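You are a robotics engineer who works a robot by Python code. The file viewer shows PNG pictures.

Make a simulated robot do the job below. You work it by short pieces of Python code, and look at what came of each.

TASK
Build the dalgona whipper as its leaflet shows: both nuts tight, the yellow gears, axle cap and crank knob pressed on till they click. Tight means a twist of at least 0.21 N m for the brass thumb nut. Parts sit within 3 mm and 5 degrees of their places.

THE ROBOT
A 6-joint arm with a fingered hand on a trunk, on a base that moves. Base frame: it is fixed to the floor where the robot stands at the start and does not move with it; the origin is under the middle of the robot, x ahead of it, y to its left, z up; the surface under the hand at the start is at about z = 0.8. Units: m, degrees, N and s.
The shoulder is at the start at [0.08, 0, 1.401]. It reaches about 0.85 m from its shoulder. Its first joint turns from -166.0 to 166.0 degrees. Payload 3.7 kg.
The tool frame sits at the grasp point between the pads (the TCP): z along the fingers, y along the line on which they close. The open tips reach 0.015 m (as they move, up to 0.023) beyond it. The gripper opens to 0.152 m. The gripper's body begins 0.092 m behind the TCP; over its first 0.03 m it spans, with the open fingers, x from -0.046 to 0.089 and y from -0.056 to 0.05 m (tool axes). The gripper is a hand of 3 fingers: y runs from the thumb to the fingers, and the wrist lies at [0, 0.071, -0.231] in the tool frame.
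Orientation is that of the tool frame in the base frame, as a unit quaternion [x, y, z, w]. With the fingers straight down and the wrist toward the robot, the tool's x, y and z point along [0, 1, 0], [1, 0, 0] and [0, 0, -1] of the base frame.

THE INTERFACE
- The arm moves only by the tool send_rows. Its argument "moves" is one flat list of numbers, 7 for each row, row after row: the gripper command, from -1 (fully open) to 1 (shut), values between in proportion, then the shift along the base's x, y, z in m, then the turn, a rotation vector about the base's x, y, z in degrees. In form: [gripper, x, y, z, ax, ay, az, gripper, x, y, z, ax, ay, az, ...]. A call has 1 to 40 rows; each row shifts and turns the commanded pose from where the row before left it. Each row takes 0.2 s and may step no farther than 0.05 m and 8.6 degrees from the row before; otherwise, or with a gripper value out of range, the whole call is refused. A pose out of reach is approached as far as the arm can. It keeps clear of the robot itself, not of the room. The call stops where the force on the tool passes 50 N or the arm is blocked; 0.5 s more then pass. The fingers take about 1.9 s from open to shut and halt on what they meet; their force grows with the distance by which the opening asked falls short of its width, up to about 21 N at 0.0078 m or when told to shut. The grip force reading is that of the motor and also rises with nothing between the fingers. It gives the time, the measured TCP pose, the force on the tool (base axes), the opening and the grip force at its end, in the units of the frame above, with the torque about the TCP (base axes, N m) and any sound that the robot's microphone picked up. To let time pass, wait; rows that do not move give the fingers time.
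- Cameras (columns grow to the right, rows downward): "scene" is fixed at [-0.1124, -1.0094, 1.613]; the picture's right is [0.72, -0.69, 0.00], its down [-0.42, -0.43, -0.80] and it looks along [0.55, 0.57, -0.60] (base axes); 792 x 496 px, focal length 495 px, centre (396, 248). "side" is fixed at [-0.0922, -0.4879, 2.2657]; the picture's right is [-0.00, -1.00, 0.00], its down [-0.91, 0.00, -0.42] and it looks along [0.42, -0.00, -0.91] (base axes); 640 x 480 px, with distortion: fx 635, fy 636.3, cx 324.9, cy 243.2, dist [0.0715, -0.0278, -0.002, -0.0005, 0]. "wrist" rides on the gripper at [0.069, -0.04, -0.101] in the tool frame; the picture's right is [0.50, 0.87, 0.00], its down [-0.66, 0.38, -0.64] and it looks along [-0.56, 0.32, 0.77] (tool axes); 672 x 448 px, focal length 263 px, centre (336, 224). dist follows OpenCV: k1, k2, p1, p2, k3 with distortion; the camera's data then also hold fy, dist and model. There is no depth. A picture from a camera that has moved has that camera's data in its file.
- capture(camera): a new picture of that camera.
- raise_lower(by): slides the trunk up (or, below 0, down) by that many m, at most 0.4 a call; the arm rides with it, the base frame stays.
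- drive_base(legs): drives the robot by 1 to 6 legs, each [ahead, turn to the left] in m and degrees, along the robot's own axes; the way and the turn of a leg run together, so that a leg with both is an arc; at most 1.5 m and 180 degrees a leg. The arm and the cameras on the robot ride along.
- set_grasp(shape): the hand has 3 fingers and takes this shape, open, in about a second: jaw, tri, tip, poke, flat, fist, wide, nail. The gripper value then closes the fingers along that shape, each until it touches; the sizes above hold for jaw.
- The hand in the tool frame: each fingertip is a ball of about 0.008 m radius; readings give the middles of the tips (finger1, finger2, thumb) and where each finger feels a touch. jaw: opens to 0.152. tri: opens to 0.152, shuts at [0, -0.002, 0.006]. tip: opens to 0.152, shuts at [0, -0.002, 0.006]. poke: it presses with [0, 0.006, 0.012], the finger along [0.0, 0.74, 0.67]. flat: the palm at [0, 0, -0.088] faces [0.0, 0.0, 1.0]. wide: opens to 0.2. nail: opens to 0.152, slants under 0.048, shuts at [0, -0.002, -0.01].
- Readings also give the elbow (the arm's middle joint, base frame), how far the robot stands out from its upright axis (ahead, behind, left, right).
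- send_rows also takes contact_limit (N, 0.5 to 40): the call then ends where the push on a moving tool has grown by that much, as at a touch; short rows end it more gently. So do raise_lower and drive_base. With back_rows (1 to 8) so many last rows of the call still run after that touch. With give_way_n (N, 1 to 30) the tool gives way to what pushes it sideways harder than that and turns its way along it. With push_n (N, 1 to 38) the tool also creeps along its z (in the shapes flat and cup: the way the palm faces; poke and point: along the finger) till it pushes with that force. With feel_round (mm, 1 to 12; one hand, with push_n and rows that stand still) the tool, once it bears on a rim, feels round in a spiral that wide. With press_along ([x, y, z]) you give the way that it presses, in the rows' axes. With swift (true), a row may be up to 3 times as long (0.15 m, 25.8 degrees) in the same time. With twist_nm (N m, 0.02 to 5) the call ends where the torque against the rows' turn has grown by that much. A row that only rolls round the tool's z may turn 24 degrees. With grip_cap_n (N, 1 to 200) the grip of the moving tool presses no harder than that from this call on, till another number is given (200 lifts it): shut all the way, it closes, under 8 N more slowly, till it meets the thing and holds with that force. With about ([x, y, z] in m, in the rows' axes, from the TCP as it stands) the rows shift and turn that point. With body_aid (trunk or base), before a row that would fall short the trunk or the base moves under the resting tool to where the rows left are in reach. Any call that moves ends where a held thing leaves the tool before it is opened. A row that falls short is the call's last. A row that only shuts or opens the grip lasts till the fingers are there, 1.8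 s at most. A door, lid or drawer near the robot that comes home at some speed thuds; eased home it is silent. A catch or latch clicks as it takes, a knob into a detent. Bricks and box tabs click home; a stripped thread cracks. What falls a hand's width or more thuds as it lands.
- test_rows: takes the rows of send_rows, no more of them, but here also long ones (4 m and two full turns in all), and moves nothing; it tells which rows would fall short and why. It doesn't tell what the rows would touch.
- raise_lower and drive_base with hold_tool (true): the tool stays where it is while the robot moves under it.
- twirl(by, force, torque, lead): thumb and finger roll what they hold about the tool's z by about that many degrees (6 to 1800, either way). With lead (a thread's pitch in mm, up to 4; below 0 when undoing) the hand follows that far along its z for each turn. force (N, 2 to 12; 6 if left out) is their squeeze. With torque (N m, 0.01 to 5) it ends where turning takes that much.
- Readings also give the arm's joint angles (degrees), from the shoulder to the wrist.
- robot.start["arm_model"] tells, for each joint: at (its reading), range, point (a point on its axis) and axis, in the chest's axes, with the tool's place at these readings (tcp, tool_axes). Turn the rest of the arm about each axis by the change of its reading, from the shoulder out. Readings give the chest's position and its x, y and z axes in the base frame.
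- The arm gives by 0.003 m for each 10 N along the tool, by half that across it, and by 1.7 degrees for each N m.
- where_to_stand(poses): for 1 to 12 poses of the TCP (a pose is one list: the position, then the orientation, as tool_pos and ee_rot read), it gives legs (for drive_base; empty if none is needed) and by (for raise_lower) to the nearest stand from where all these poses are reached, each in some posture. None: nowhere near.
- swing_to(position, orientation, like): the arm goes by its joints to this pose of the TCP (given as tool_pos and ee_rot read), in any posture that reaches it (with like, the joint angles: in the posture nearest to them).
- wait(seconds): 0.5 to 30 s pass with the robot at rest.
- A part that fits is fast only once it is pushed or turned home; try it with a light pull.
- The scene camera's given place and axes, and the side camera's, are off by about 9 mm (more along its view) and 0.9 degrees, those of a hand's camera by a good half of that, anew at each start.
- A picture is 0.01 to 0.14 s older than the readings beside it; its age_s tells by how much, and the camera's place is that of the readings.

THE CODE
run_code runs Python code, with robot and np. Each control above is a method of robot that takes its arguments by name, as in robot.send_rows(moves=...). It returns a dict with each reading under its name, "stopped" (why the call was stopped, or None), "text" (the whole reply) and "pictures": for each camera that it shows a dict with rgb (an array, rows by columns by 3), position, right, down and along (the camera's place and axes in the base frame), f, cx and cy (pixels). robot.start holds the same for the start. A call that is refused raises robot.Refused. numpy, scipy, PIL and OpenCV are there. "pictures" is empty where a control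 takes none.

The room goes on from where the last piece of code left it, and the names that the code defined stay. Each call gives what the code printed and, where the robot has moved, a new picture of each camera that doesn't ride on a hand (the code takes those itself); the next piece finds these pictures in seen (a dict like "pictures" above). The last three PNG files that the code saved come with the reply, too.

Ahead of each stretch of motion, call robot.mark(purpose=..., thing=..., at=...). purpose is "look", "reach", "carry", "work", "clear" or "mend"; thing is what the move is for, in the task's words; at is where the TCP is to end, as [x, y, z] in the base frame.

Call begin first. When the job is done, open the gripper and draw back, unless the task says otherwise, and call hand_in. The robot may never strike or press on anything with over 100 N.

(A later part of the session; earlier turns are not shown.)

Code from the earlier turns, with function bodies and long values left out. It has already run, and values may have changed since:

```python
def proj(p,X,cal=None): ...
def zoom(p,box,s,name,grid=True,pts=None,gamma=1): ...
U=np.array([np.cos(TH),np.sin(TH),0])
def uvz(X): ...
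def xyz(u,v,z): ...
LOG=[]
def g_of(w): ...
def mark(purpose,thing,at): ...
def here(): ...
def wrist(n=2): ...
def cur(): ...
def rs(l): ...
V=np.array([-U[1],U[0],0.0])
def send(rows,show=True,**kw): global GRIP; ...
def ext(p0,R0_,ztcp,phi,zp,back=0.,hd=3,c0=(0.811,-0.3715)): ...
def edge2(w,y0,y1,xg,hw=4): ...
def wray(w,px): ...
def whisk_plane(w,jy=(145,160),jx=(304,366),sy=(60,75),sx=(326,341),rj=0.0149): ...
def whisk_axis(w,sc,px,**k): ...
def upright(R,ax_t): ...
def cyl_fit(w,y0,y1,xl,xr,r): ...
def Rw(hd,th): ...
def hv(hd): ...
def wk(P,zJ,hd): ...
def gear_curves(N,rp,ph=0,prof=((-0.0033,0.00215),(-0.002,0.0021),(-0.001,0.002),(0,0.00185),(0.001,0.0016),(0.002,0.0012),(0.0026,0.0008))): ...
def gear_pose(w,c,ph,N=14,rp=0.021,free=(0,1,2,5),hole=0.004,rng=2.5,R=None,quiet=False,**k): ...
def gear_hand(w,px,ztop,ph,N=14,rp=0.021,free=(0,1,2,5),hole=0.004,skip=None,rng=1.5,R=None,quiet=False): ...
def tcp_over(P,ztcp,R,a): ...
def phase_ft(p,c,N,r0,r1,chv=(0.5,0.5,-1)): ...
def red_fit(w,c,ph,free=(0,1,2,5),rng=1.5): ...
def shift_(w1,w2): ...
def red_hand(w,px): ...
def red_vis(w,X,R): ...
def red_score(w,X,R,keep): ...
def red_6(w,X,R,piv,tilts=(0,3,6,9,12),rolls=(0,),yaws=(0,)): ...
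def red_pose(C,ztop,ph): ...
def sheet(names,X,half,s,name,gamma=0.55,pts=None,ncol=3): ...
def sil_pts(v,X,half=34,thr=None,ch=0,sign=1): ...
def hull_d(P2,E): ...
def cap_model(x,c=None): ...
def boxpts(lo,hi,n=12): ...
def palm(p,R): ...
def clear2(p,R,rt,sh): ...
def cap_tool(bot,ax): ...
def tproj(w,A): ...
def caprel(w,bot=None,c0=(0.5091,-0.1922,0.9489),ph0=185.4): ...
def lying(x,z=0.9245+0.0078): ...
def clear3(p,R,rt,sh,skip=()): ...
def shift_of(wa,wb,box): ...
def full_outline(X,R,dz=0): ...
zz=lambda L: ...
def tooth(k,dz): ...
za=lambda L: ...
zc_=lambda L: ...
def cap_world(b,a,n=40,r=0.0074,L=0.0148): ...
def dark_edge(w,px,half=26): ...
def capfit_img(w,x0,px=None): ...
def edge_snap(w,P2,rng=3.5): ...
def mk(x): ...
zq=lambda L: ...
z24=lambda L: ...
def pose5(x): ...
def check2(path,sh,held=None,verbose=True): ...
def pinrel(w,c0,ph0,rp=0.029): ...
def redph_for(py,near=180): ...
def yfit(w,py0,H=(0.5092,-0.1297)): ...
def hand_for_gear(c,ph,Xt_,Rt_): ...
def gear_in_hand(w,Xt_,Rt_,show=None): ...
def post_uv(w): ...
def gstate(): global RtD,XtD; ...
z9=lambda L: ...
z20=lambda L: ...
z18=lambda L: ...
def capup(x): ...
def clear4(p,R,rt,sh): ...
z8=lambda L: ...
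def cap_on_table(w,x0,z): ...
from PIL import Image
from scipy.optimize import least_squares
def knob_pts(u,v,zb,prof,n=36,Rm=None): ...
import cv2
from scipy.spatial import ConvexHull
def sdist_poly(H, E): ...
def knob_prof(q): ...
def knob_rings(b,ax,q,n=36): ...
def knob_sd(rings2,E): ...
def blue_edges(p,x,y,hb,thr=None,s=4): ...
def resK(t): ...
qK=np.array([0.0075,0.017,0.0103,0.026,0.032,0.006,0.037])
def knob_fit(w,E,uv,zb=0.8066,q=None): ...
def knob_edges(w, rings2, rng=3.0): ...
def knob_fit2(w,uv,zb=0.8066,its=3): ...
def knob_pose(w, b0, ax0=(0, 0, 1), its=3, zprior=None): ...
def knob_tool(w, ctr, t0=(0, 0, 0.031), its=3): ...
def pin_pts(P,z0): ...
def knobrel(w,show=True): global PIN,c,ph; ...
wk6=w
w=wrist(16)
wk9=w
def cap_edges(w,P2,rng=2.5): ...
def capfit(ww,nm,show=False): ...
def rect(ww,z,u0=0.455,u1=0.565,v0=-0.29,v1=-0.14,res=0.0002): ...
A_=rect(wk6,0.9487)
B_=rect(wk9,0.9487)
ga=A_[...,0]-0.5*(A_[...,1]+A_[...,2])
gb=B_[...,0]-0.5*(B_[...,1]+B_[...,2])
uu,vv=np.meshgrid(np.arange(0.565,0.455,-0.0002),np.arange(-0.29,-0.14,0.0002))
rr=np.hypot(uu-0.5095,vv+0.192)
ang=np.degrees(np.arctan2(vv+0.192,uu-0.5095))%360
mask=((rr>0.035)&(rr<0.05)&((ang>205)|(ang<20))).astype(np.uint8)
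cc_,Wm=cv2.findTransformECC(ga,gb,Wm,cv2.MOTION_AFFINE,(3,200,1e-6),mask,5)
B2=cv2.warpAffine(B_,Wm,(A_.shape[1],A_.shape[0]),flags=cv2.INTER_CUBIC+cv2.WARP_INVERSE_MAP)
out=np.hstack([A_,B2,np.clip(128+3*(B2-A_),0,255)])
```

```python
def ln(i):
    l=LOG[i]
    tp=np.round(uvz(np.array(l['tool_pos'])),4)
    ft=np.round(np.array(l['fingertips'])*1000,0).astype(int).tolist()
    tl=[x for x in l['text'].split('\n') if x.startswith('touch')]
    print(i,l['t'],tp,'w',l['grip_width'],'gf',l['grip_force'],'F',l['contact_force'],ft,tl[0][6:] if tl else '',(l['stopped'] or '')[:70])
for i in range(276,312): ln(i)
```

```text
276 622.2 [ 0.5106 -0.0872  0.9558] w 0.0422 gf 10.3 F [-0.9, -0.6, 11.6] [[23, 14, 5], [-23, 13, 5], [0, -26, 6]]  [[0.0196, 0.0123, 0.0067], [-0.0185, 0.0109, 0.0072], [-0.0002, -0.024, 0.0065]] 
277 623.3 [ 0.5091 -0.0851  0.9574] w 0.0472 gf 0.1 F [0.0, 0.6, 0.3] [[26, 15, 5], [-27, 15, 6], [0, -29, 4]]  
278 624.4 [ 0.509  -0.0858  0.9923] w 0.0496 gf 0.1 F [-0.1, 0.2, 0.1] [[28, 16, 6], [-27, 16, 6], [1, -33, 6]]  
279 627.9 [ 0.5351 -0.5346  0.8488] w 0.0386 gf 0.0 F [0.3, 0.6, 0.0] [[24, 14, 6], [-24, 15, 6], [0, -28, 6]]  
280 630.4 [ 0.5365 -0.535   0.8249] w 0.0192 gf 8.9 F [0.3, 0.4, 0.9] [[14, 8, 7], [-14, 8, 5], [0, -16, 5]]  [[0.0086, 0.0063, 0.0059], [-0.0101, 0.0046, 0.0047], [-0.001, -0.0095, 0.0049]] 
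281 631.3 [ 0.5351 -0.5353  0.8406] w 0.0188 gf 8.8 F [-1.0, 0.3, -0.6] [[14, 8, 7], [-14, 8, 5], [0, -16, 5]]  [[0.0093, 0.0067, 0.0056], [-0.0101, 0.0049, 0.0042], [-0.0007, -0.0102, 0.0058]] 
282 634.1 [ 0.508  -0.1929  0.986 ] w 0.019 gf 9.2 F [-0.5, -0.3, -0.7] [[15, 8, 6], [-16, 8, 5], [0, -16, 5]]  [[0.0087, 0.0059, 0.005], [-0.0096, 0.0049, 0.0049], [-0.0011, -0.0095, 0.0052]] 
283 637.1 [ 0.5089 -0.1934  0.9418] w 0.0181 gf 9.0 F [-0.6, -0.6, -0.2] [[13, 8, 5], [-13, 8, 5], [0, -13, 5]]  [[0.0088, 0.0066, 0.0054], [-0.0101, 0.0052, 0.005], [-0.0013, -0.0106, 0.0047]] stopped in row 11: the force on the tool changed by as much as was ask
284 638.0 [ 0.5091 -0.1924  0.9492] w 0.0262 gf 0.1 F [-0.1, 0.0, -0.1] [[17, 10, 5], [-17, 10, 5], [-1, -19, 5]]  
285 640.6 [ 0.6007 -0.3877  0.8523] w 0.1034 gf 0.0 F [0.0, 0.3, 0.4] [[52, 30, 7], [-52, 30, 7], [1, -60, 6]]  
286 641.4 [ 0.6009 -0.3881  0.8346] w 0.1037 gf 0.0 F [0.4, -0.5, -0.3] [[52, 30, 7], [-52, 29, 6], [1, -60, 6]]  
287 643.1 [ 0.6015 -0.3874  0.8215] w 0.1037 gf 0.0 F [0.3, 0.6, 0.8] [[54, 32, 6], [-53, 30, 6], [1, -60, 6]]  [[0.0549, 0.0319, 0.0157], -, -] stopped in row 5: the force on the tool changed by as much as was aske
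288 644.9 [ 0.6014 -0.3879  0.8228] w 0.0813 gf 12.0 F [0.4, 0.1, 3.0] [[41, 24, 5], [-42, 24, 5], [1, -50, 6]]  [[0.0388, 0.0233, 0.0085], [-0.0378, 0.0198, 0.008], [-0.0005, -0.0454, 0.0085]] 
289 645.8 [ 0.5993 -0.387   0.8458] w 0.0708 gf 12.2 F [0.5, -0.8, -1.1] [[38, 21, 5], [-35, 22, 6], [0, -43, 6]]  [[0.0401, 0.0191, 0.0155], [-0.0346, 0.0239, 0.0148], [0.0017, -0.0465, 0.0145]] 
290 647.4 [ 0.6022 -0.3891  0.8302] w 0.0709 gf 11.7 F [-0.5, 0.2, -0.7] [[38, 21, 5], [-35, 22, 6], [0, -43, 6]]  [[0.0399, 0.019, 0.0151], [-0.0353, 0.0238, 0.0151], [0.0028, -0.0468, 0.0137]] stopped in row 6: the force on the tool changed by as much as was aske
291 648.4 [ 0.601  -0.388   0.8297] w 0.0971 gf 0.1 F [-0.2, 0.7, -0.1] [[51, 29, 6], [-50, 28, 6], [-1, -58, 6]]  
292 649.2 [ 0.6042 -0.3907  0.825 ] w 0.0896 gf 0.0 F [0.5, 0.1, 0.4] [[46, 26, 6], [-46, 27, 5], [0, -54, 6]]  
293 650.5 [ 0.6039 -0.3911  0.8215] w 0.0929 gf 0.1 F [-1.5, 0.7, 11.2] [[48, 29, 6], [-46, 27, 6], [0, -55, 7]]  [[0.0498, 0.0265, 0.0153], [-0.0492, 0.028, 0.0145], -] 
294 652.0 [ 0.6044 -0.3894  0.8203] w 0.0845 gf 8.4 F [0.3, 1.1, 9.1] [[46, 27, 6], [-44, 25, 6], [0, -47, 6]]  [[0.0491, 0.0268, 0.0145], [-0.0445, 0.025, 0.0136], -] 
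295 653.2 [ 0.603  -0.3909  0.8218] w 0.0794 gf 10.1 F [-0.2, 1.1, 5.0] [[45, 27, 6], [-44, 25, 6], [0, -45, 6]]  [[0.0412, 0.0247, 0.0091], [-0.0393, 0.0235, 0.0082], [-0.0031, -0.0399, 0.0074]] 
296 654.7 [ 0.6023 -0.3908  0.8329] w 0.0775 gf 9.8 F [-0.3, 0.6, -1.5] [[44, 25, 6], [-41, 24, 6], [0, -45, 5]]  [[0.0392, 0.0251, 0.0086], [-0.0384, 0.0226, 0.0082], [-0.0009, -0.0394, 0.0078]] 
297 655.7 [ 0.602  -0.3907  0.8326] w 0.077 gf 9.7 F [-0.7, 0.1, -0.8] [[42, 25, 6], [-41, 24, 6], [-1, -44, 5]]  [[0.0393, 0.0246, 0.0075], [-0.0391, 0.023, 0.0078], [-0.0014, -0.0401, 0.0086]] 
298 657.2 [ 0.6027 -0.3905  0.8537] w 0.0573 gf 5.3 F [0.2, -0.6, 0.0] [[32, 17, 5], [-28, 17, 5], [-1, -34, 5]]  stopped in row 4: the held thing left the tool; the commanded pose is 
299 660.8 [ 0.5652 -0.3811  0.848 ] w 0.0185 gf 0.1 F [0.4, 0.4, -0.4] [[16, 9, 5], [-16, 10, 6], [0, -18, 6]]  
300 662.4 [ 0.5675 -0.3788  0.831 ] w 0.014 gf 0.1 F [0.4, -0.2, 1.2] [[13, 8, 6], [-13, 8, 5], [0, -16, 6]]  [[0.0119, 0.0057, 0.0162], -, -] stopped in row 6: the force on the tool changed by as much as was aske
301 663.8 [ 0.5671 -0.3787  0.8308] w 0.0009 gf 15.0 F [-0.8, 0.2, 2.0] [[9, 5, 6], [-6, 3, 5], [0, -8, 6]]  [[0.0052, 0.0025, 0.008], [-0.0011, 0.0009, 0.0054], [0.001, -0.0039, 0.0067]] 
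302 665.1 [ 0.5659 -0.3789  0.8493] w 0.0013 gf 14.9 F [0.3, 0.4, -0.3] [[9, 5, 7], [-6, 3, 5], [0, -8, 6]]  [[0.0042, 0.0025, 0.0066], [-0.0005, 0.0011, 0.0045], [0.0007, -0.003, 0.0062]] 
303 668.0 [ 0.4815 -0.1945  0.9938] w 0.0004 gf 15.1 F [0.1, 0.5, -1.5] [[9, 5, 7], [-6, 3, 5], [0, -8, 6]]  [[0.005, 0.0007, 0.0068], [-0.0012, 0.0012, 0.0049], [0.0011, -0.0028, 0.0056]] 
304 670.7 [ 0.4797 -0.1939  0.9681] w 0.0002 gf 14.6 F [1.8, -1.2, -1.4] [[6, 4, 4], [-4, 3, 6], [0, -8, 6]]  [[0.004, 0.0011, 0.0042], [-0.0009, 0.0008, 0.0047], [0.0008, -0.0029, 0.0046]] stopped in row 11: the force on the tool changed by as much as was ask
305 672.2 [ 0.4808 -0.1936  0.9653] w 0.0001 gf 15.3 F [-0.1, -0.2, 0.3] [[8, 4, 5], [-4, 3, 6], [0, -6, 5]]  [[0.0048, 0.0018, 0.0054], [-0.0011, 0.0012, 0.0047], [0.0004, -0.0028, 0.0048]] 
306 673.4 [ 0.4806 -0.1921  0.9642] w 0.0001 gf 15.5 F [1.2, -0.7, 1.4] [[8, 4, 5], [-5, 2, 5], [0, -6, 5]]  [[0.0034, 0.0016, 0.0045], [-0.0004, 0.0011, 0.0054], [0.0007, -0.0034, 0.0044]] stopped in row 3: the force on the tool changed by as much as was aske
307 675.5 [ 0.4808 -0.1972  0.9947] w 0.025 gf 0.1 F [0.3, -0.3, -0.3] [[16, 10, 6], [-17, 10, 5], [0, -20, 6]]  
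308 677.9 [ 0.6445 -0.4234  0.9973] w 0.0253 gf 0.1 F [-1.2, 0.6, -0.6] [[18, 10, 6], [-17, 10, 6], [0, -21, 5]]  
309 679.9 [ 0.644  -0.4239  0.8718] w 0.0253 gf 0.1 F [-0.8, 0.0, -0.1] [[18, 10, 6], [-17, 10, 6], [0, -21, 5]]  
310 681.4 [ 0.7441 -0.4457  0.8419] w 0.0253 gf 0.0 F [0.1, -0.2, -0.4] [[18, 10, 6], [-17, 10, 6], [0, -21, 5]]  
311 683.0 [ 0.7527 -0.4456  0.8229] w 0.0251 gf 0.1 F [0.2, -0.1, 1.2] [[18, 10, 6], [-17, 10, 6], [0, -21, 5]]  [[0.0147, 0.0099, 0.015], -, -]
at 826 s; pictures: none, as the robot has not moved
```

```python
for i in range(311,360): ln(i)
```

```text
311 683.0 [ 0.7527 -0.4456  0.8229] w 0.0251 gf 0.1 F [0.2, -0.1, 1.2] [[18, 10, 6], [-17, 10, 6], [0, -21, 5]]  [[0.0147, 0.0099, 0.015], -, -] 
312 684.4 [ 0.7514 -0.4462  0.8217] w 0.0122 gf 5.1 F [-0.1, -0.5, 1.5] [[12, 7, 6], [-12, 7, 6], [0, -13, 6]]  [[0.0083, 0.0056, 0.0078], [-0.0057, 0.0054, 0.0042], [0.0009, -0.0074, 0.0046]] 
313 685.8 [ 0.7369 -0.4436  0.8313] w 0.0122 gf 4.6 F [-0.3, -0.2, -0.1] [[12, 7, 6], [-12, 7, 6], [0, -13, 6]]  [[0.0066, 0.0041, 0.0053], [-0.0056, 0.0056, 0.0054], [0.0015, -0.0066, 0.0049]] 
314 687.5 [ 0.6467 -0.4149  0.8762] w 0.013 gf 4.6 F [-0.6, 0.1, -0.5] [[13, 7, 6], [-12, 7, 4], [0, -13, 6]]  [[0.0072, 0.0041, 0.0045], [-0.0068, 0.0038, 0.005], [0.0015, -0.0065, 0.0054]] 
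315 689.5 [ 0.6463 -0.4141  0.9997] w 0.013 gf 4.6 F [0.4, -0.5, 0.3] [[13, 7, 6], [-12, 7, 4], [0, -13, 6]]  [[0.0072, 0.004, 0.0053], [-0.0061, 0.0038, 0.006], [0.0005, -0.0074, 0.0055]] 
316 691.8 [ 0.5095 -0.1919  0.9981] w 0.0128 gf 5.4 F [0.8, 0.5, -0.9] [[13, 7, 6], [-12, 7, 6], [0, -13, 6]]  [[0.0069, 0.004, 0.0045], [-0.0058, 0.0047, 0.005], [0.0011, -0.0076, 0.0048]] 
317 693.1 [ 0.5091 -0.1926  0.9799] w 0.0128 gf 4.9 F [0.2, 0.0, 0.1] [[13, 7, 6], [-12, 7, 6], [0, -13, 6]]  [[0.0071, 0.0038, 0.0047], [-0.0069, 0.0044, 0.005], [0.0005, -0.0067, 0.0056]] 
318 695.0 [ 0.5094 -0.1922  0.9664] w 0.0122 gf 4.8 F [0.8, 0.2, 1.5] [[11, 6, 5], [-9, 7, 5], [-1, -11, 5]]  
319 715.9 [ 0.5101 -0.1928  0.9771] w 0.0229 gf 0.1 F [0.3, 0.5, 0.5] [[16, 10, 7], [-18, 10, 6], [0, -19, 6]]  
320 717.7 [ 0.4783 -0.1959  0.9683] w 0.023 gf 0.1 F [-0.3, 0.2, 0.0] [[16, 10, 7], [-18, 10, 6], [0, -19, 6]]  
321 718.5 [ 0.4791 -0.191   0.9652] w 0.023 gf 0.0 F [-0.6, -0.2, -0.6] [[16, 10, 7], [-18, 10, 6], [0, -19, 6]]  
322 719.6 [ 0.4797 -0.1906  0.9651] w 0.0129 gf 0.1 F [-0.5, -0.1, 1.1] [[10, 6, 6], [-8, 5, 6], [0, -18, 7]]  [[0.0031, 0.0015, 0.0067], [-0.0094, 0.0001, 0.0156], [-0.0054, -0.0195, 0.0158]] 
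323 721.5 [ 0.48   -0.1895  0.9895] w 0.0071 gf 14.9 F [0.1, 0.3, -1.1] [[5, 3, 5], [-3, 2, 4], [0, -10, 4]]  [-, -, [0.0011, -0.0065, 0.0039]] 
324 722.5 [ 0.4801 -0.1895  0.9896] w 0.006 gf 15.0 F [-0.2, -0.4, 0.0] [[5, 3, 5], [-2, 2, 4], [0, -7, 2]]  [-, -, [0.0047, -0.0061, 0.0083]] 
325 723.2 [ 0.4801 -0.1895  0.9896] w 0.0092 gf 0.0 F [-0.9, -0.1, 0.6] [[9, 5, 6], [-6, 4, 4], [0, -10, 4]]  
326 725.9 [ 0.5196 -0.2227  0.9581] w 0.0272 gf 0.1 F [0.1, -0.1, 0.6] [[19, 11, 6], [-19, 11, 6], [0, -22, 6]]  
327 727.4 [ 0.5213 -0.2232  0.9386] w 0.0272 gf 0.0 F [0.2, 0.5, 0.9] [[19, 11, 6], [-19, 11, 6], [0, -22, 6]]  
328 729.2 [ 0.5196 -0.222   0.9376] w 0.0178 gf 3.6 F [0.0, 1.5, 3.9] [[12, 7, 4], [-13, 7, 5], [0, -15, 5]]  
329 730.3 [ 0.5205 -0.2208  0.9386] w 0.0141 gf 0.1 F [-1.4, 0.5, 1.0] [[13, 8, 6], [-12, 7, 6], [0, -15, 6]]  stopped in row 2: the held thing left the tool; the commanded pose is 
330 750.3 [ 0.2626 -0.2538  0.6588] w 0.0143 gf 0.1 F [0.9, 0.9, -0.1] [[13, 7, 6], [-13, 6, 6], [0, -15, 6]]  
331 754.9 [ 0.2616 -0.2553  0.3149] w 0.0143 gf 0.1 F [-0.1, -0.8, -0.2] [[13, 7, 6], [-13, 6, 6], [0, -15, 6]]  
332 755.6 [ 0.2643 -0.2527  0.3136] w 0.0143 gf 0.1 F [0.4, -0.4, 0.5] [[13, 7, 6], [-13, 6, 6], [0, -15, 6]]  
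333 756.6 [ 0.2648 -0.2535  0.2838] w 0.0143 gf 0.0 F [0.0, -0.6, 0.2] [[13, 7, 6], [-13, 6, 6], [0, -15, 6]]  
334 757.8 [ 0.2656 -0.2552  0.2723] w 0.0143 gf 0.0 F [0.5, 0.1, -0.5] [[13, 7, 6], [-13, 6, 6], [0, -15, 6]]  
335 758.3 [ 0.2658 -0.2513  0.2734] w 0.0143 gf 0.0 F [-0.5, 0.1, -0.3] [[13, 7, 6], [-13, 6, 6], [0, -15, 6]]  
336 760.2 [ 0.2658 -0.2515  0.2733] w 0.0034 gf 15.2 F [0.0, 0.7, -0.3] [[8, 5, 7], [-7, 4, 5], [0, -7, 5]]  [[0.0043, 0.0031, 0.0058], [-0.0019, 0.0018, 0.005], [0.0006, -0.0023, 0.005]] 
337 761.3 [ 0.2659 -0.2529  0.2863] w 0.0035 gf 14.6 F [-0.8, 0.2, -1.2] [[8, 5, 7], [-7, 4, 5], [0, -7, 5]]  [[0.0039, 0.0027, 0.0062], [-0.0014, 0.0013, 0.0049], [0.0009, -0.0021, 0.0043]] 
338 762.8 [ 0.2659 -0.2528  0.2862] w 0.0035 gf 15.2 F [-0.5, 0.5, -0.8] [[8, 5, 7], [-7, 4, 5], [0, -7, 5]]  [[0.0041, 0.0024, 0.0067], [-0.0018, 0.0025, 0.0051], [0.0012, -0.0022, 0.0046]] 
339 768.0 [ 0.2672 -0.2534  0.6583] w 0.0035 gf 15.1 F [0.4, -0.3, -0.6] [[8, 5, 5], [-7, 4, 5], [0, -8, 5]]  [[0.0044, 0.0032, 0.0061], [-0.0019, 0.0017, 0.0056], [0.0007, -0.0019, 0.0047]] 
340 775.9 [ 0.478  -0.1912  0.9974] w 0.0032 gf 14.9 F [0.1, -1.0, -1.0] [[8, 5, 5], [-7, 4, 5], [0, -8, 5]]  [[0.0035, 0.0025, 0.0058], [-0.0013, 0.0015, 0.0052], [-0.0004, -0.0016, 0.0054]] 
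341 777.2 [ 0.4812 -0.1952  0.989 ] w 0.0032 gf 14.8 F [0.1, 0.5, 0.3] [[8, 5, 5], [-7, 4, 5], [0, -8, 5]]  [[0.0035, 0.0025, 0.0074], [-0.0024, 0.0017, 0.0042], [-0.0004, -0.0019, 0.0047]] 
342 778.1 [ 0.4785 -0.1953  0.9864] w 0.0032 gf 14.9 F [0.6, -0.6, 0.4] [[8, 5, 5], [-7, 4, 5], [0, -8, 5]]  [[0.0028, 0.0022, 0.0055], [-0.0026, 0.0018, 0.0048], [-0.0006, -0.0026, 0.0055]] 
343 779.4 [ 0.4805 -0.1944  0.9841] w 0.0031 gf 14.9 F [0.2, 0.0, -0.2] [[6, 3, 5], [-5, 3, 5], [0, -6, 4]]  [[0.0031, 0.0008, 0.0048], [-0.0018, 0.0019, 0.0053], [-0.0001, -0.0025, 0.0036]] 
344 781.4 [ 0.4822 -0.1954  0.9726] w 0.0026 gf 14.9 F [-1.8, 0.4, -0.9] [[6, 3, 4], [-5, 3, 4], [1, -5, 4]]  [[0.0029, 0.0033, 0.008], [-0.0023, 0.0021, 0.0054], [0.0005, -0.0019, 0.0043]] stopped in row 6: the force on the tool changed by as much as was aske
345 782.7 [ 0.4804 -0.1934  0.9655] w 0.0027 gf 14.9 F [-0.9, 0.1, 0.2] [[6, 3, 4], [-5, 3, 4], [0, -4, 4]]  [[0.0024, 0.0029, 0.0075], [-0.0015, 0.0017, 0.0047], [-0.0006, -0.0021, 0.0039]] 
346 784.8 [ 0.4787 -0.196   0.9946] w 0.0172 gf 0.0 F [0.1, 0.3, 0.5] [[14, 9, 6], [-14, 9, 6], [0, -18, 6]]  
347 786.4 [ 0.6409 -0.2305  0.9632] w 0.0227 gf 0.1 F [0.3, 0.3, 0.8] [[16, 9, 6], [-16, 9, 6], [0, -19, 6]]  
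348 787.9 [ 0.6395 -0.23    0.885 ] w 0.0227 gf 0.0 F [-0.5, -0.5, 1.0] [[16, 9, 6], [-16, 9, 6], [0, -19, 6]]  
349 789.4 [ 0.7063 -0.2394  0.8342] w 0.0228 gf 0.1 F [-1.5, 0.2, -0.3] [[16, 9, 6], [-16, 9, 6], [0, -19, 6]]  
350 790.8 [ 0.7087 -0.2359  0.8159] w 0.0228 gf 0.1 F [-0.6, 1.0, -0.6] [[16, 9, 6], [-16, 9, 6], [0, -19, 6]]  
351 792.1 [ 0.7089 -0.2362  0.8162] w 0.0104 gf 5.0 F [0.6, 0.9, 1.9] [[13, 7, 6], [-11, 7, 6], [0, -13, 6]]  [[0.0077, 0.0056, 0.0079], [-0.008, 0.0055, 0.0097], [0.0007, -0.0067, 0.006]] 
352 793.2 [ 0.7062 -0.2369  0.8347] w 0.0132 gf 5.0 F [-0.9, -0.4, 0.0] [[12, 7, 6], [-13, 7, 6], [0, -13, 7]]  [[0.007, 0.0041, 0.005], [-0.0062, 0.0042, 0.0046], [0.0011, -0.0071, 0.0047]] 
353 795.1 [ 0.6418 -0.2286  0.8838] w 0.0132 gf 5.0 F [-0.1, -0.7, -0.3] [[12, 7, 6], [-13, 7, 6], [0, -13, 7]]  [[0.0073, 0.0038, 0.0052], [-0.006, 0.0054, 0.0052], [0.0014, -0.0072, 0.0052]] 
354 796.6 [ 0.6404 -0.2289  0.9631] w 0.0135 gf 5.1 F [-0.1, 0.0, 0.2] [[13, 7, 6], [-13, 7, 6], [0, -13, 4]]  [[0.0068, 0.005, 0.0052], [-0.0057, 0.0052, 0.0048], [0.0008, -0.0078, 0.0049]] 
355 798.7 [ 0.5111 -0.1908  0.9822] w 0.0136 gf 5.3 F [-0.6, -0.3, -1.1] [[12, 7, 5], [-13, 7, 6], [0, -13, 4]]  [[0.0063, 0.0036, 0.0047], [-0.0059, 0.0044, 0.0043], [0.0008, -0.0071, 0.005]] 
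356 799.8 [ 0.51   -0.1941  0.9777] w 0.0135 gf 5.7 F [-0.9, 0.7, 0.1] [[12, 7, 5], [-13, 7, 6], [0, -13, 4]]  [[0.0071, 0.0039, 0.0048], [-0.0061, 0.0048, 0.005], [0.0007, -0.0073, 0.0045]] 
357 800.5 [ 0.5088 -0.1922  0.9763] w 0.0129 gf 5.6 F [-0.4, 0.0, 0.6] [[12, 6, 6], [-13, 7, 6], [0, -13, 4]]  [[0.0071, 0.0043, 0.0048], [-0.0055, 0.0057, 0.0044], [0.0016, -0.0074, 0.0044]] 
358 801.9 [ 0.5079 -0.194   0.9708] w 0.0196 gf 0.1 F [1.0, -0.3, 0.1] [[15, 8, 7], [-15, 8, 6], [1, -17, 6]]  
359 804.0 [ 0.5104 -0.1922  0.9866] w 0.0001 gf 20.8 F [0.9, -2.0, 0.0] [[6, 4, 6], [-8, 4, 7], [0, -7, 8]]
at 826 s; pictures: none, as the robot has not moved
```

```python
mark('mend','crank knob',[0.480,-0.1932,0.980])
g30=g_of(0.030)
r=send([(g30,(-0.0004,0,-0.002)),(g30,(-0.0004,0,-0.003))]+[(g30,(0,0,-0.006))]*4,show=True,contact_limit=3)
w=wrist(8); wk10=w
res=red_fit(w,np.array([0.5092,-0.192,0.9487]),182.2,free=(0,1,2,3,4,5)); c=np.array(res[0]); ph=float(res[1])
PIN=c[:2]+0.029*np.array([np.cos(np.radians(ph)),np.sin(np.radians(ph))]); print(c,ph,PIN,here())
b_,a_,e_,E=knob_pose(w,xyz(PIN[0],PIN[1],c[2]))
p_,R_=cur()[:2]
print(uvz(b_),np.degrees([a_@U,a_@V]),e_,'head - tcp (uvz mm)',np.round(1000*(uvz(b_+0.0265*a_)-here()),2))
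zoom(w,(267,145,387,255),8,'z.png',grid=False,pts=proj(w,np.vstack(knob_rings(b_,a_,qK))),gamma=0.7)
```

```text
t 828.3 stop None | uvz [ 0.4811 -0.1944  0.981 ] psi 144.6 zaxis [ 0.002  0.001 -1.   ] F [-0.3  0.7  0.8] T [ 0.016 -0.015  0.   ] w 0.0309 gf 0.0 q [-79.2, -9.5, 0.0, 124.8, -35.6, -94.4, -124.8] ch 1.474
    fingertips: [[0.02, 0.0109, 0.0054], [-0.0198, 0.0121, 0.0058], [0.0002, -0.0236, 0.0063]]
    joints allow a turn about the tool's z of: [30.0, -40.0]
track n [326] / 336 med 0.29 d [-0.3 -0.1  0.5  8.5  6.5  2.8]
[ 0.509  -0.1922  0.9492] 182.36424603076807 [ 0.48   -0.1934] [ 0.4818 -0.1945  0.9811]
[ 0.4798 -0.1936  0.9492] [-0.2221  0.5349] 0.21607943140372754 head - tcp (uvz mm) [-2.09  1.2  -5.4 ]
at 828 s; pictures: scene, side, z.png
```

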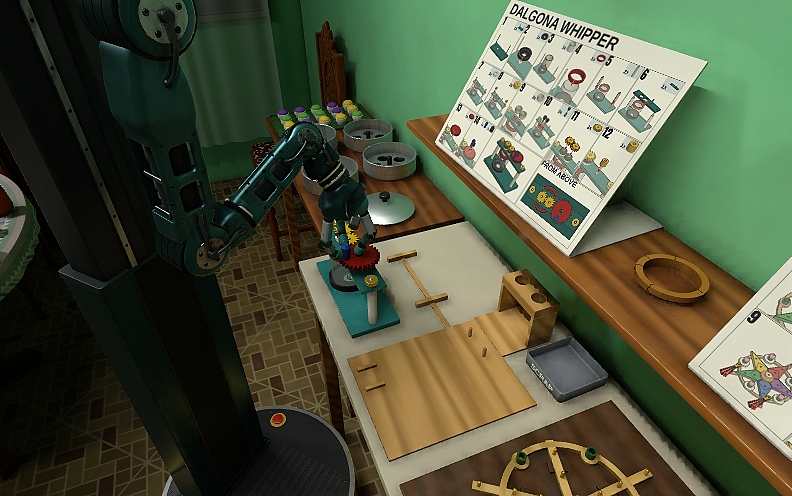

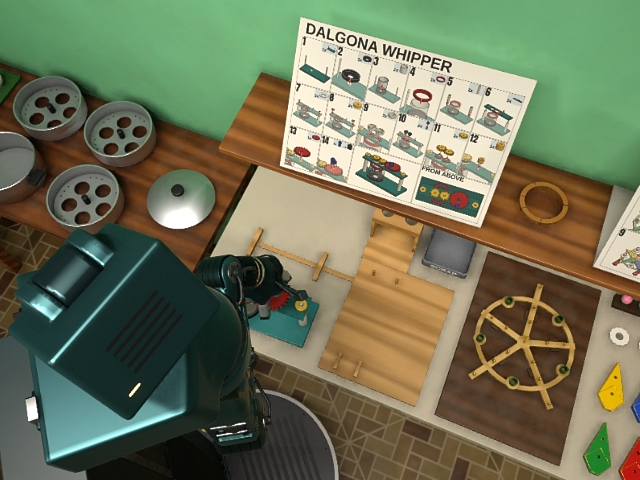

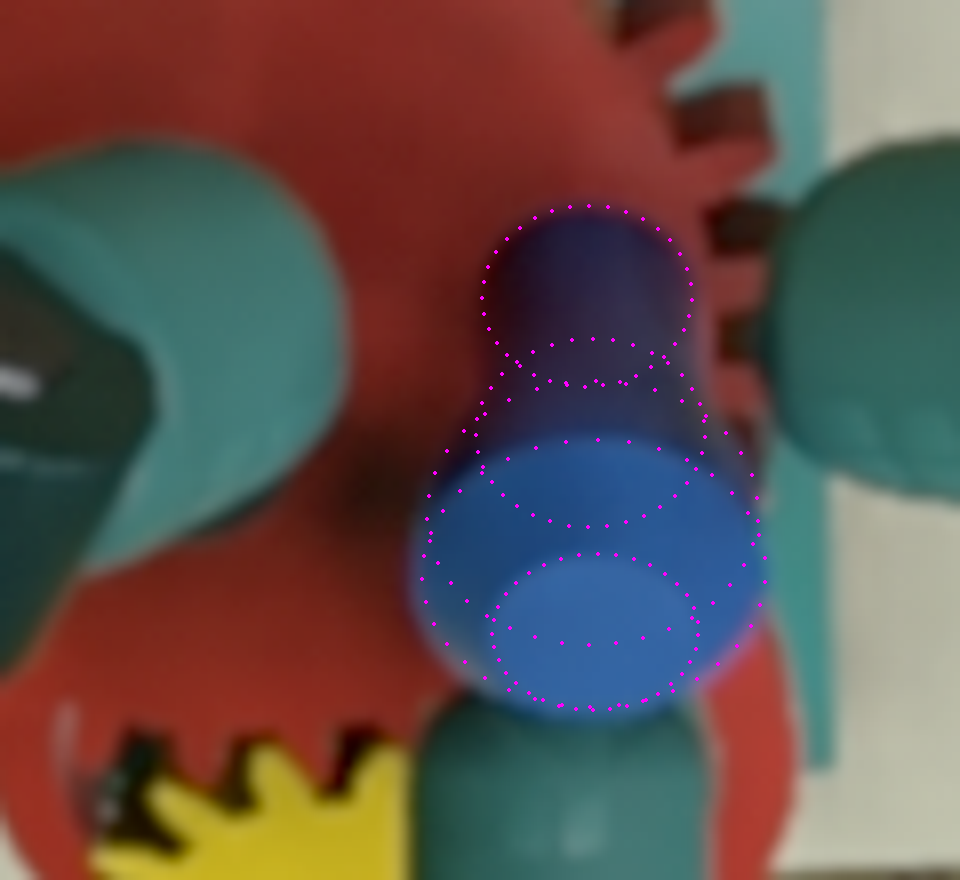

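```python
def headoff(w):
    b_,a_,e_,E=knob_pose(w,xyz(PIN[0],PIN[1],0.949))
    d=1000*(uvz(b_+0.0265*a_)-here()); print('head - tcp',np.round(d,2),round(e_,2)); return d,b_,a_
r=send([(None,(-0.0015,0.0004,-0.001))],show=False)
w=wrist(8); wk11=w
d,b_,a_=headoff(w)
if np.hypot(d[0],d[1]-0.5)<1.0:
    r=send([(1,(0,0,0))],show=True,grip_cap_n=6)
    w=wrist(4); wk12=w
    print([l for l in r['text'].split('\n') if 'heard' in l])
zoom(w,(267,145,387,255),8,'z.png',grid=False,pts=proj(w,np.vstack(knob_rings(b_,a_,qK))),gamma=0.7)
```

```text
head - tcp [-0.16  0.57 -4.47] 0.29
t 830.1 stop None | uvz [ 0.4809 -0.1937  0.9795] psi 144.6 zaxis [ 0.002  0.001 -1.   ] F [-0.7  0.3 -0.1] T [ 0.018  0.039 -0.03 ] w 0.0148 gf 6.0 q [-79.6, -9.7, 0.0, 124.8, -35.7, -94.4, -124.4] ch 1.474
    mean force: [0.11, 0.06, 0.08]
    fingertips: [[0.014, 0.0084, 0.0064], [-0.013, 0.0079, 0.0062], [0.0004, -0.0161, 0.0058]]
    touch: [[0.0083, 0.0048, 0.0046], [-0.0074, 0.0053, 0.0044], [-0.0002, -0.0099, 0.005]]
    joints allow a turn about the tool's z of: [30.0, -40.0]
[]
at 830 s; pictures: scene, side, z.png
```

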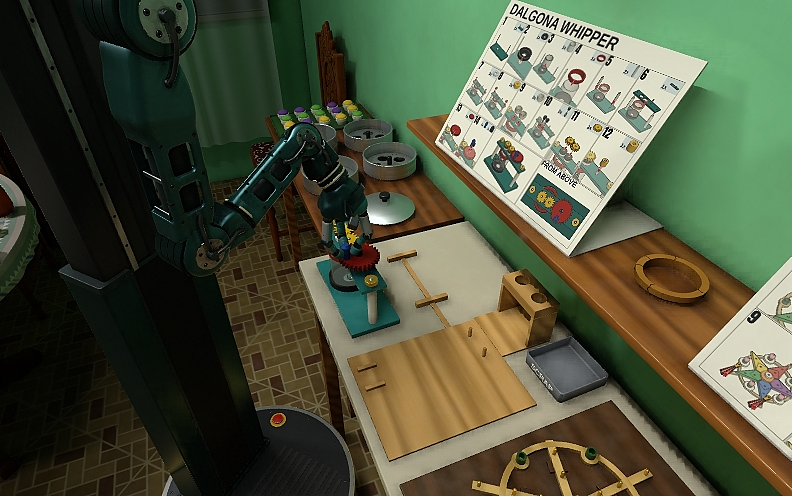

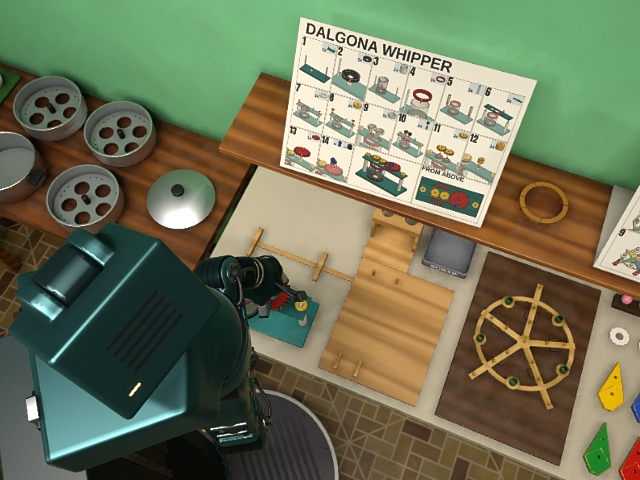

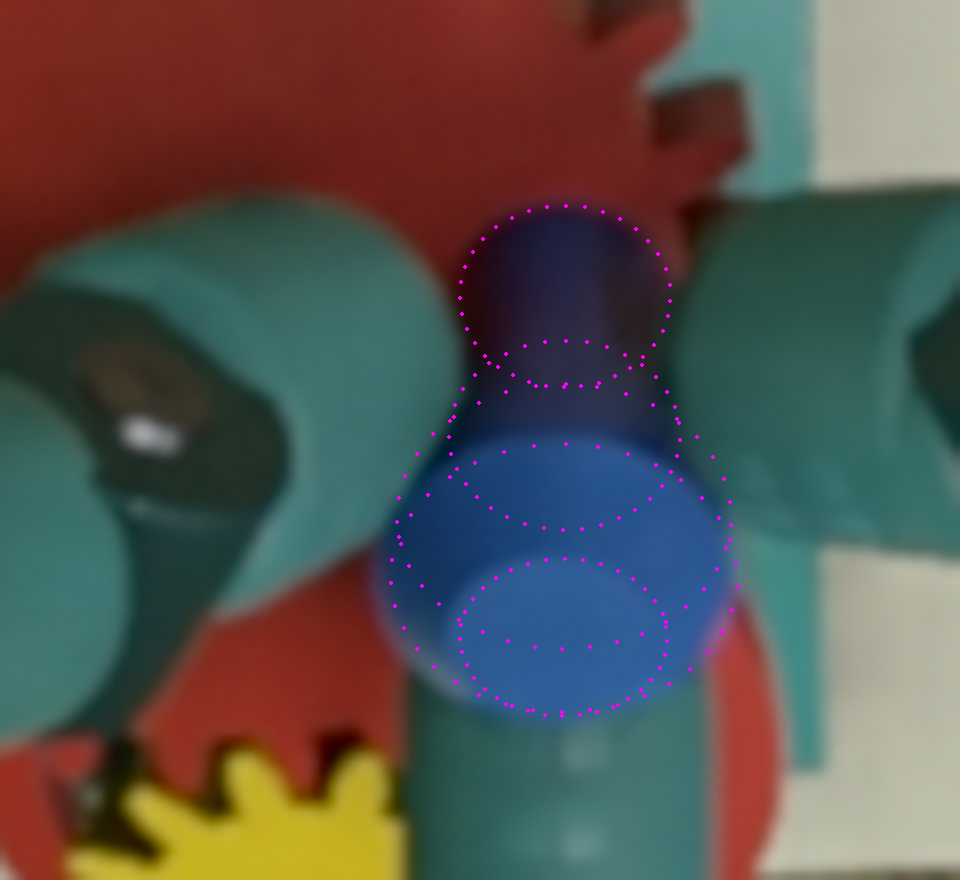

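```python
mark('mend','crank knob',[0.480,-0.1937,0.986])
z0=here()[2]
r=send([(None,(-0.0003,-0.0002,0.0022)),(None,(-0.0003,-0.0002,0.0022)),(None,(0,0,0.0022))],show=True,contact_limit=3.5)
print('dz',(here()[2]-z0)*1000,[l for l in r['text'].split('\n') if 'heard' in l])
w=wrist(6); wk13=w
for zz in (0.949,0.955):
    res=red_fit(w,np.array([0.5092,-0.192,zz]),182.2,free=(0,1,2,3,4,5)); print(res[0],res[1],np.round(res[2][:,2],3))
zoom(wk12,(220,90,400,270),5,'z0.png',grid=False,gamma=0.7)
zoom(w,(220,90,400,270),5,'z.png',grid=False,gamma=0.7)
```

```text
t 831.1 stop None | uvz [ 0.4788 -0.1928  0.9867] psi 144.6 zaxis [ 0.  0. -1.] F [-0.1 -0.3 -0.3] T [-0.035  0.008 -0.03 ] w 0.0157 gf 6.1 q [-79.8, -9.4, 0.0, 125.9, -35.9, -95.8, -125.1] ch 1.474
    fingertips: [[0.014, 0.0084, 0.0064], [-0.013, 0.0079, 0.0062], [0.0004, -0.0161, 0.0058]]
    touch: [[0.0093, 0.005, 0.0051], [-0.0083, 0.0044, 0.0042], [-0.0001, -0.0101, 0.0051]]
    joints allow a turn about the tool's z of: [30.0, -40.0]
dz 6.741464609977266 []
track n [264] / 318 med 0.49 d [ -0.9   0.3   0.7  80.4 -54.5   3. ]
[ 0.5082 -0.192   0.9497] 182.2999989687905 [-0.054 -0.08   0.995]
track n [281] / 288 med 0.31 d [-0.9  0.4  0.4 -5.7 33.3  9.4]
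[ 0.5082 -0.192   0.9554] 182.7268642278747 [0.033 0.006 0.999]
at 831 s; pictures: scene, side, z0.png, z.png
```

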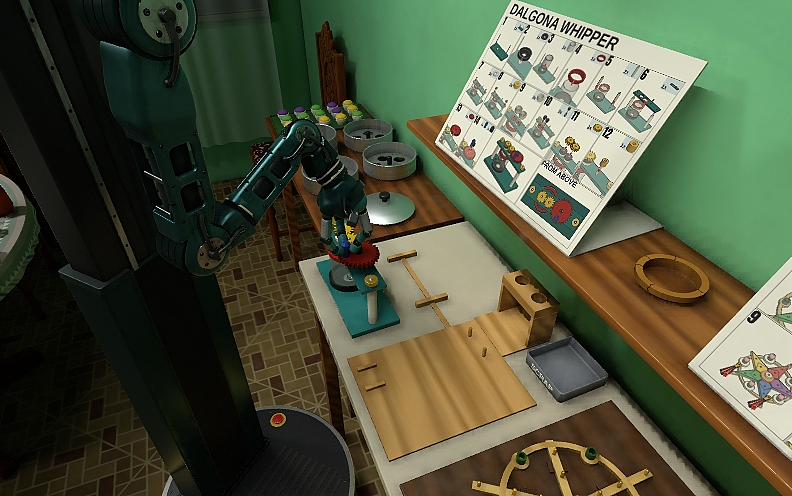

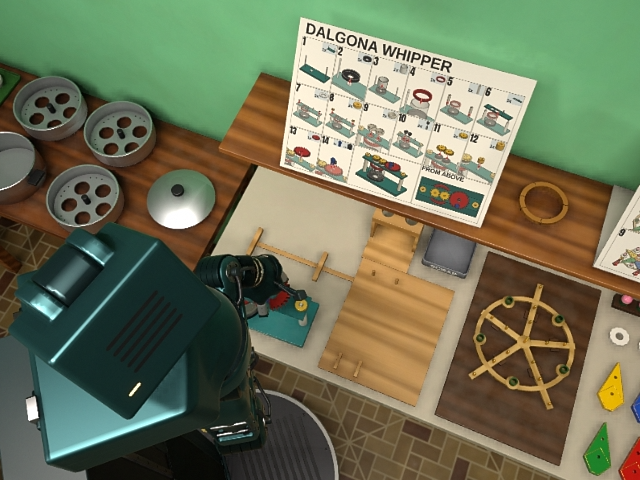

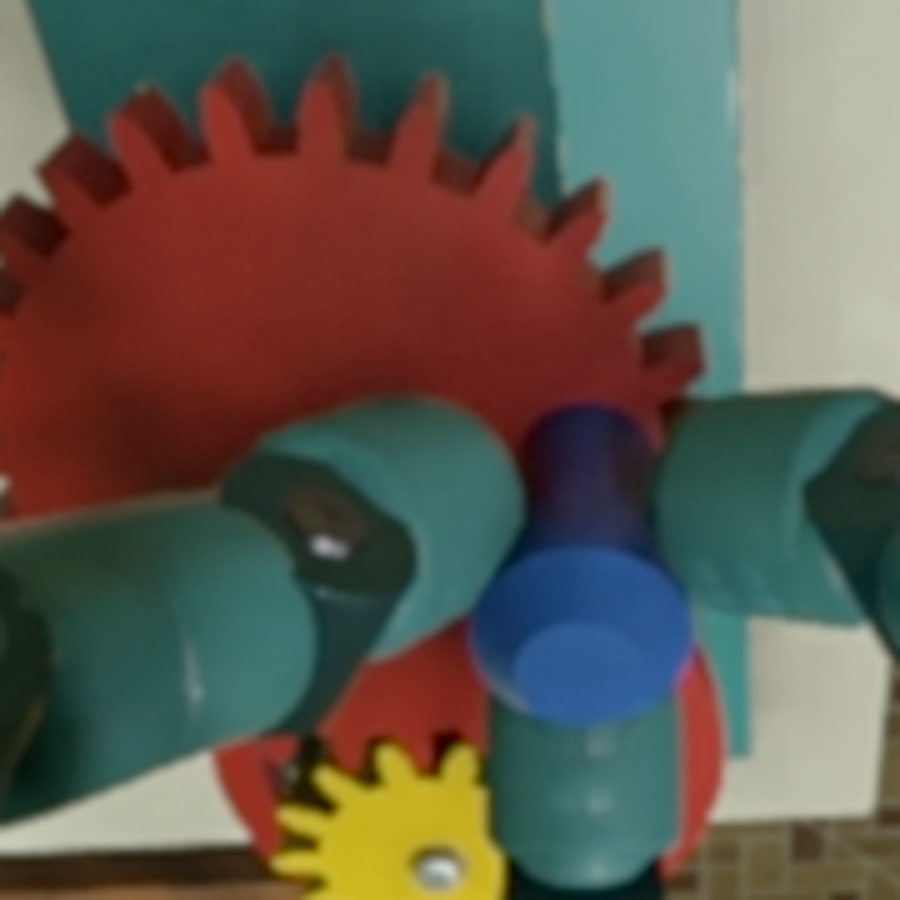

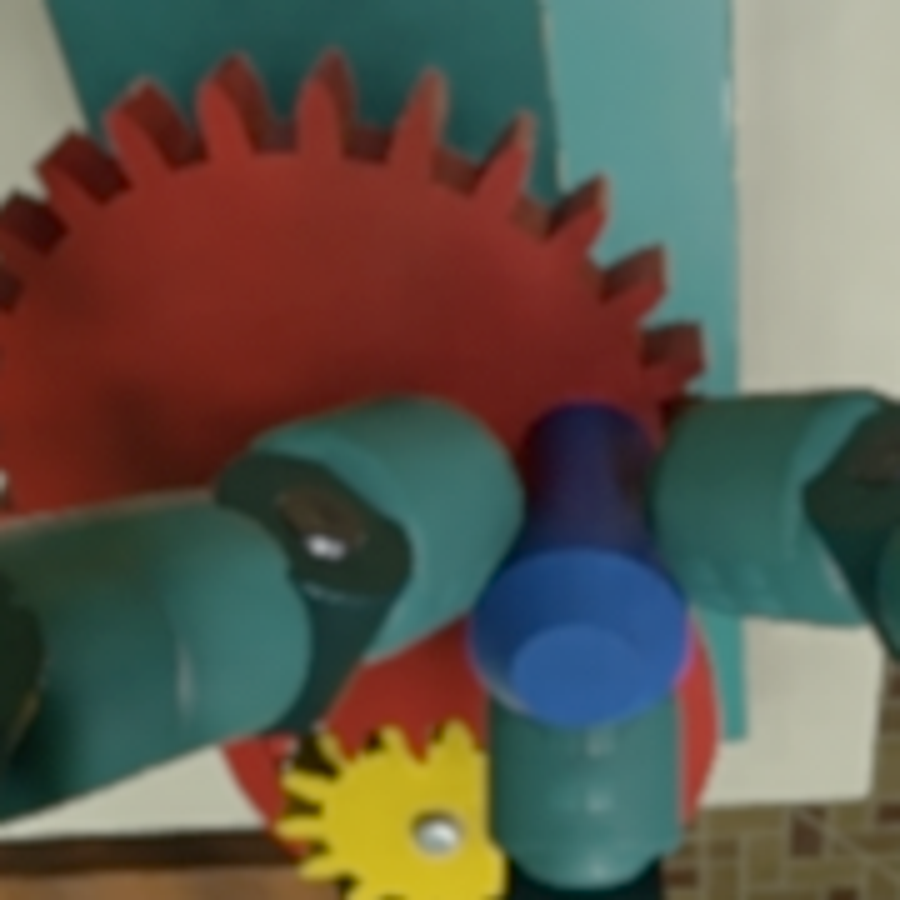

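```python
mark('mend','red gear',[0.480,-0.1935,0.9795])
z0=here()[2]
r=send([(None,(0.0003,0.0001,-0.0024)),(None,(0.0002,0,-0.0024)),(None,(0,0,-0.0022))],show=True,contact_limit=3)
print('dz',(here()[2]-z0)*1000,[l for l in r['text'].split('\n') if 'heard' in l])
w=wrist(4); wk14=w
res=red_fit(w,np.array([0.5092,-0.192,0.9487+max(0,here()[2]-0.98)]),182.4,free=(0,1,2,3,4,5)); print(res[0],res[1],np.round(res[2][:,2],3))
if res[0][2]<0.9505:
    r=send([(g_of(0.028),(0,0,0))],show=True)
    w=wrist(6); wk15=w
    res=red_fit(w,np.array([0.5092,-0.192,0.9487]),182.4,free=(0,1,2,3,4,5)); print(res[0],res[1],np.round(res[2][:,2],3))
zoom(w,(220,90,400,270),5,'z.png',grid=False,gamma=0.7)
```

```text
t 832.0 stop None | uvz [ 0.4801 -0.1925  0.9798] psi 144.6 zaxis [ 0.002  0.001 -1.   ] F [ 0.4  0.3 -0.3] T [-0.005  0.041  0.   ] w 0.0157 gf 6.1 q [-79.7, -9.7, 0.0, 124.9, -35.7, -94.6, -124.4] ch 1.474
    fingertips: [[0.014, 0.0084, 0.0064], [-0.013, 0.0079, 0.0062], [0.0004, -0.0161, 0.0058]]
    touch: [[0.0097, 0.0046, 0.0043], [-0.0078, 0.0048, 0.0051], [-0.0005, -0.0099, 0.004]]
    joints allow a turn about the tool's z of: [30.0, -40.0]
dz -6.87124051561705 []
track n [279] / 288 med 0.31 d [ 0.1  0.2  0.1 19.6 23.8  8.1]
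[ 0.5093 -0.1918  0.9488] 182.87534766181884 [ 0.024 -0.019  1.   ]
t 833.2 stop None | uvz [ 0.48   -0.1925  0.9796] psi 144.6 zaxis [ 0.002  0.001 -1.   ] F [0.1 0.  0.4] T [ 0.004 -0.009 -0.03 ] w 0.0261 gf 0.0 q [-79.7, -9.7, 0.0, 124.8, -35.7, -94.5, -124.4] ch 1.474
    mean force: [0.22, -0.19, -0.08]
    fingertips: [[0.0183, 0.0114, 0.0061], [-0.0197, 0.0108, 0.0068], [0.0003, -0.0217, 0.0063]]
    joints allow a turn about the tool's z of: [30.0, -40.0]
track n [309] / 318 med 0.30 d [-0.2 -0.1 -0.1  8.3  4.3 10.5]
[ 0.5091 -0.1921  0.9486] 183.0031694681111 [ 0.004 -0.008  1.   ]
at 833 s; pictures: scene, side, z.png
```

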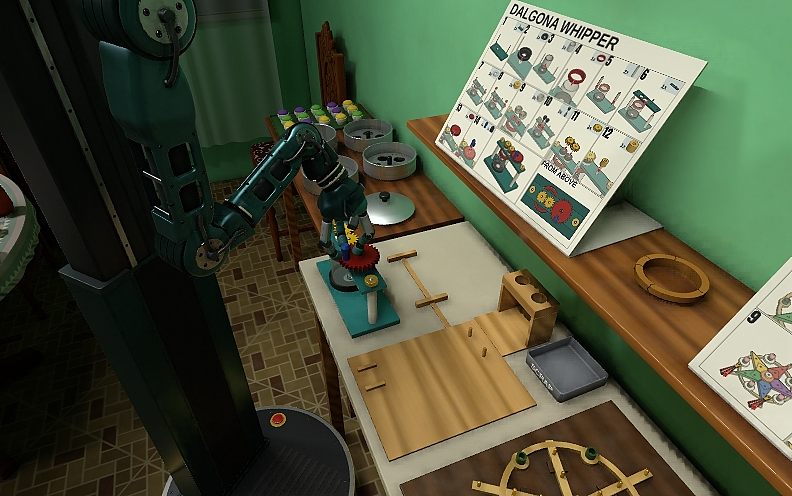

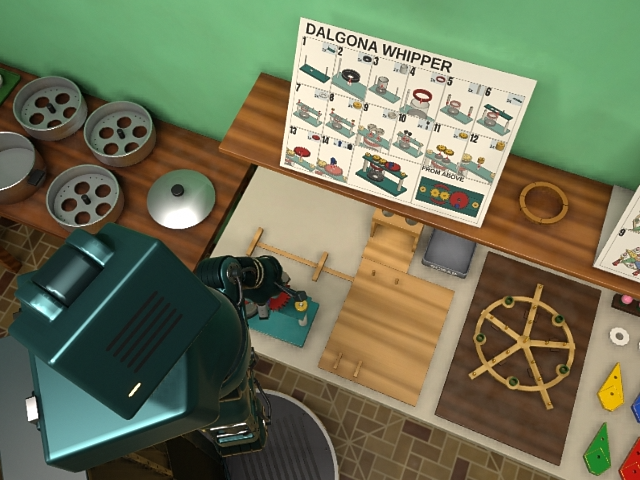

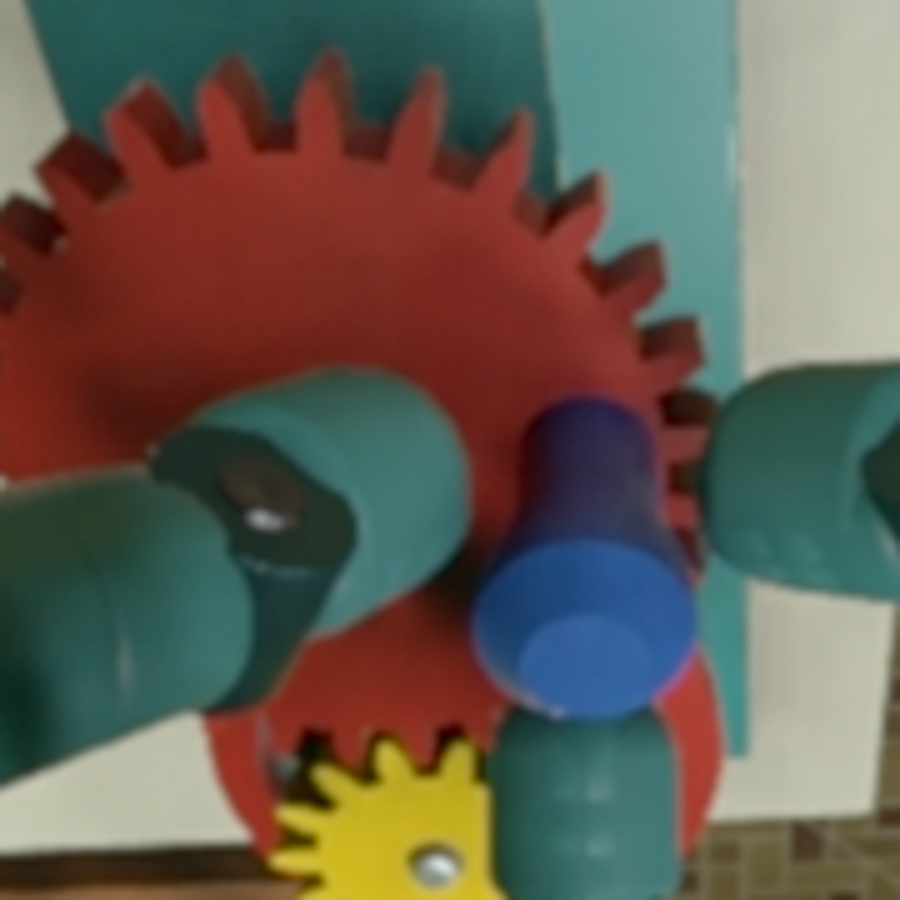

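```python
mark('mend','axle cap',[0.481,-0.1925,1.008])
r=send([(None,(0,0,0.008)),(None,(0,0,0.010)),(None,(0,0,0.006)),(g_of(0.012),(0.001,0,0.004))],show=True)
w=wrist(12); wk16=w
t_=capfit(w,'wk16',show=True)
```

```text
t 834.5 stop None | uvz [ 0.4803 -0.1929  1.0073] psi 144.6 zaxis [ 0.002  0.001 -1.   ] F [-0.  -0.4  0.2] T [-0.015 -0.016  0.   ] w 0.0142 gf 0.1 q [-79.5, -7.8, 0.0, 129.5, -36.1, -99.7, -128.4] ch 1.474
    fingertips: [[0.0121, 0.0067, 0.0069], [-0.0119, 0.0071, 0.0061], [0.0001, -0.0151, 0.0058]]
    joints allow a turn about the tool's z of: [20.0, -40.0]
track n [303] / 303 med 0.28 d [-0.6  0.5 -1.4 -5.8 12.6  8.1]
wk16 cap gap, side mm [14.89 -0.24] 30 0.1
wk16 knob gap, side mm [-0.45 -0.45] 18 0.07
at 834 s; pictures: scene, side, c_wk16.png
```

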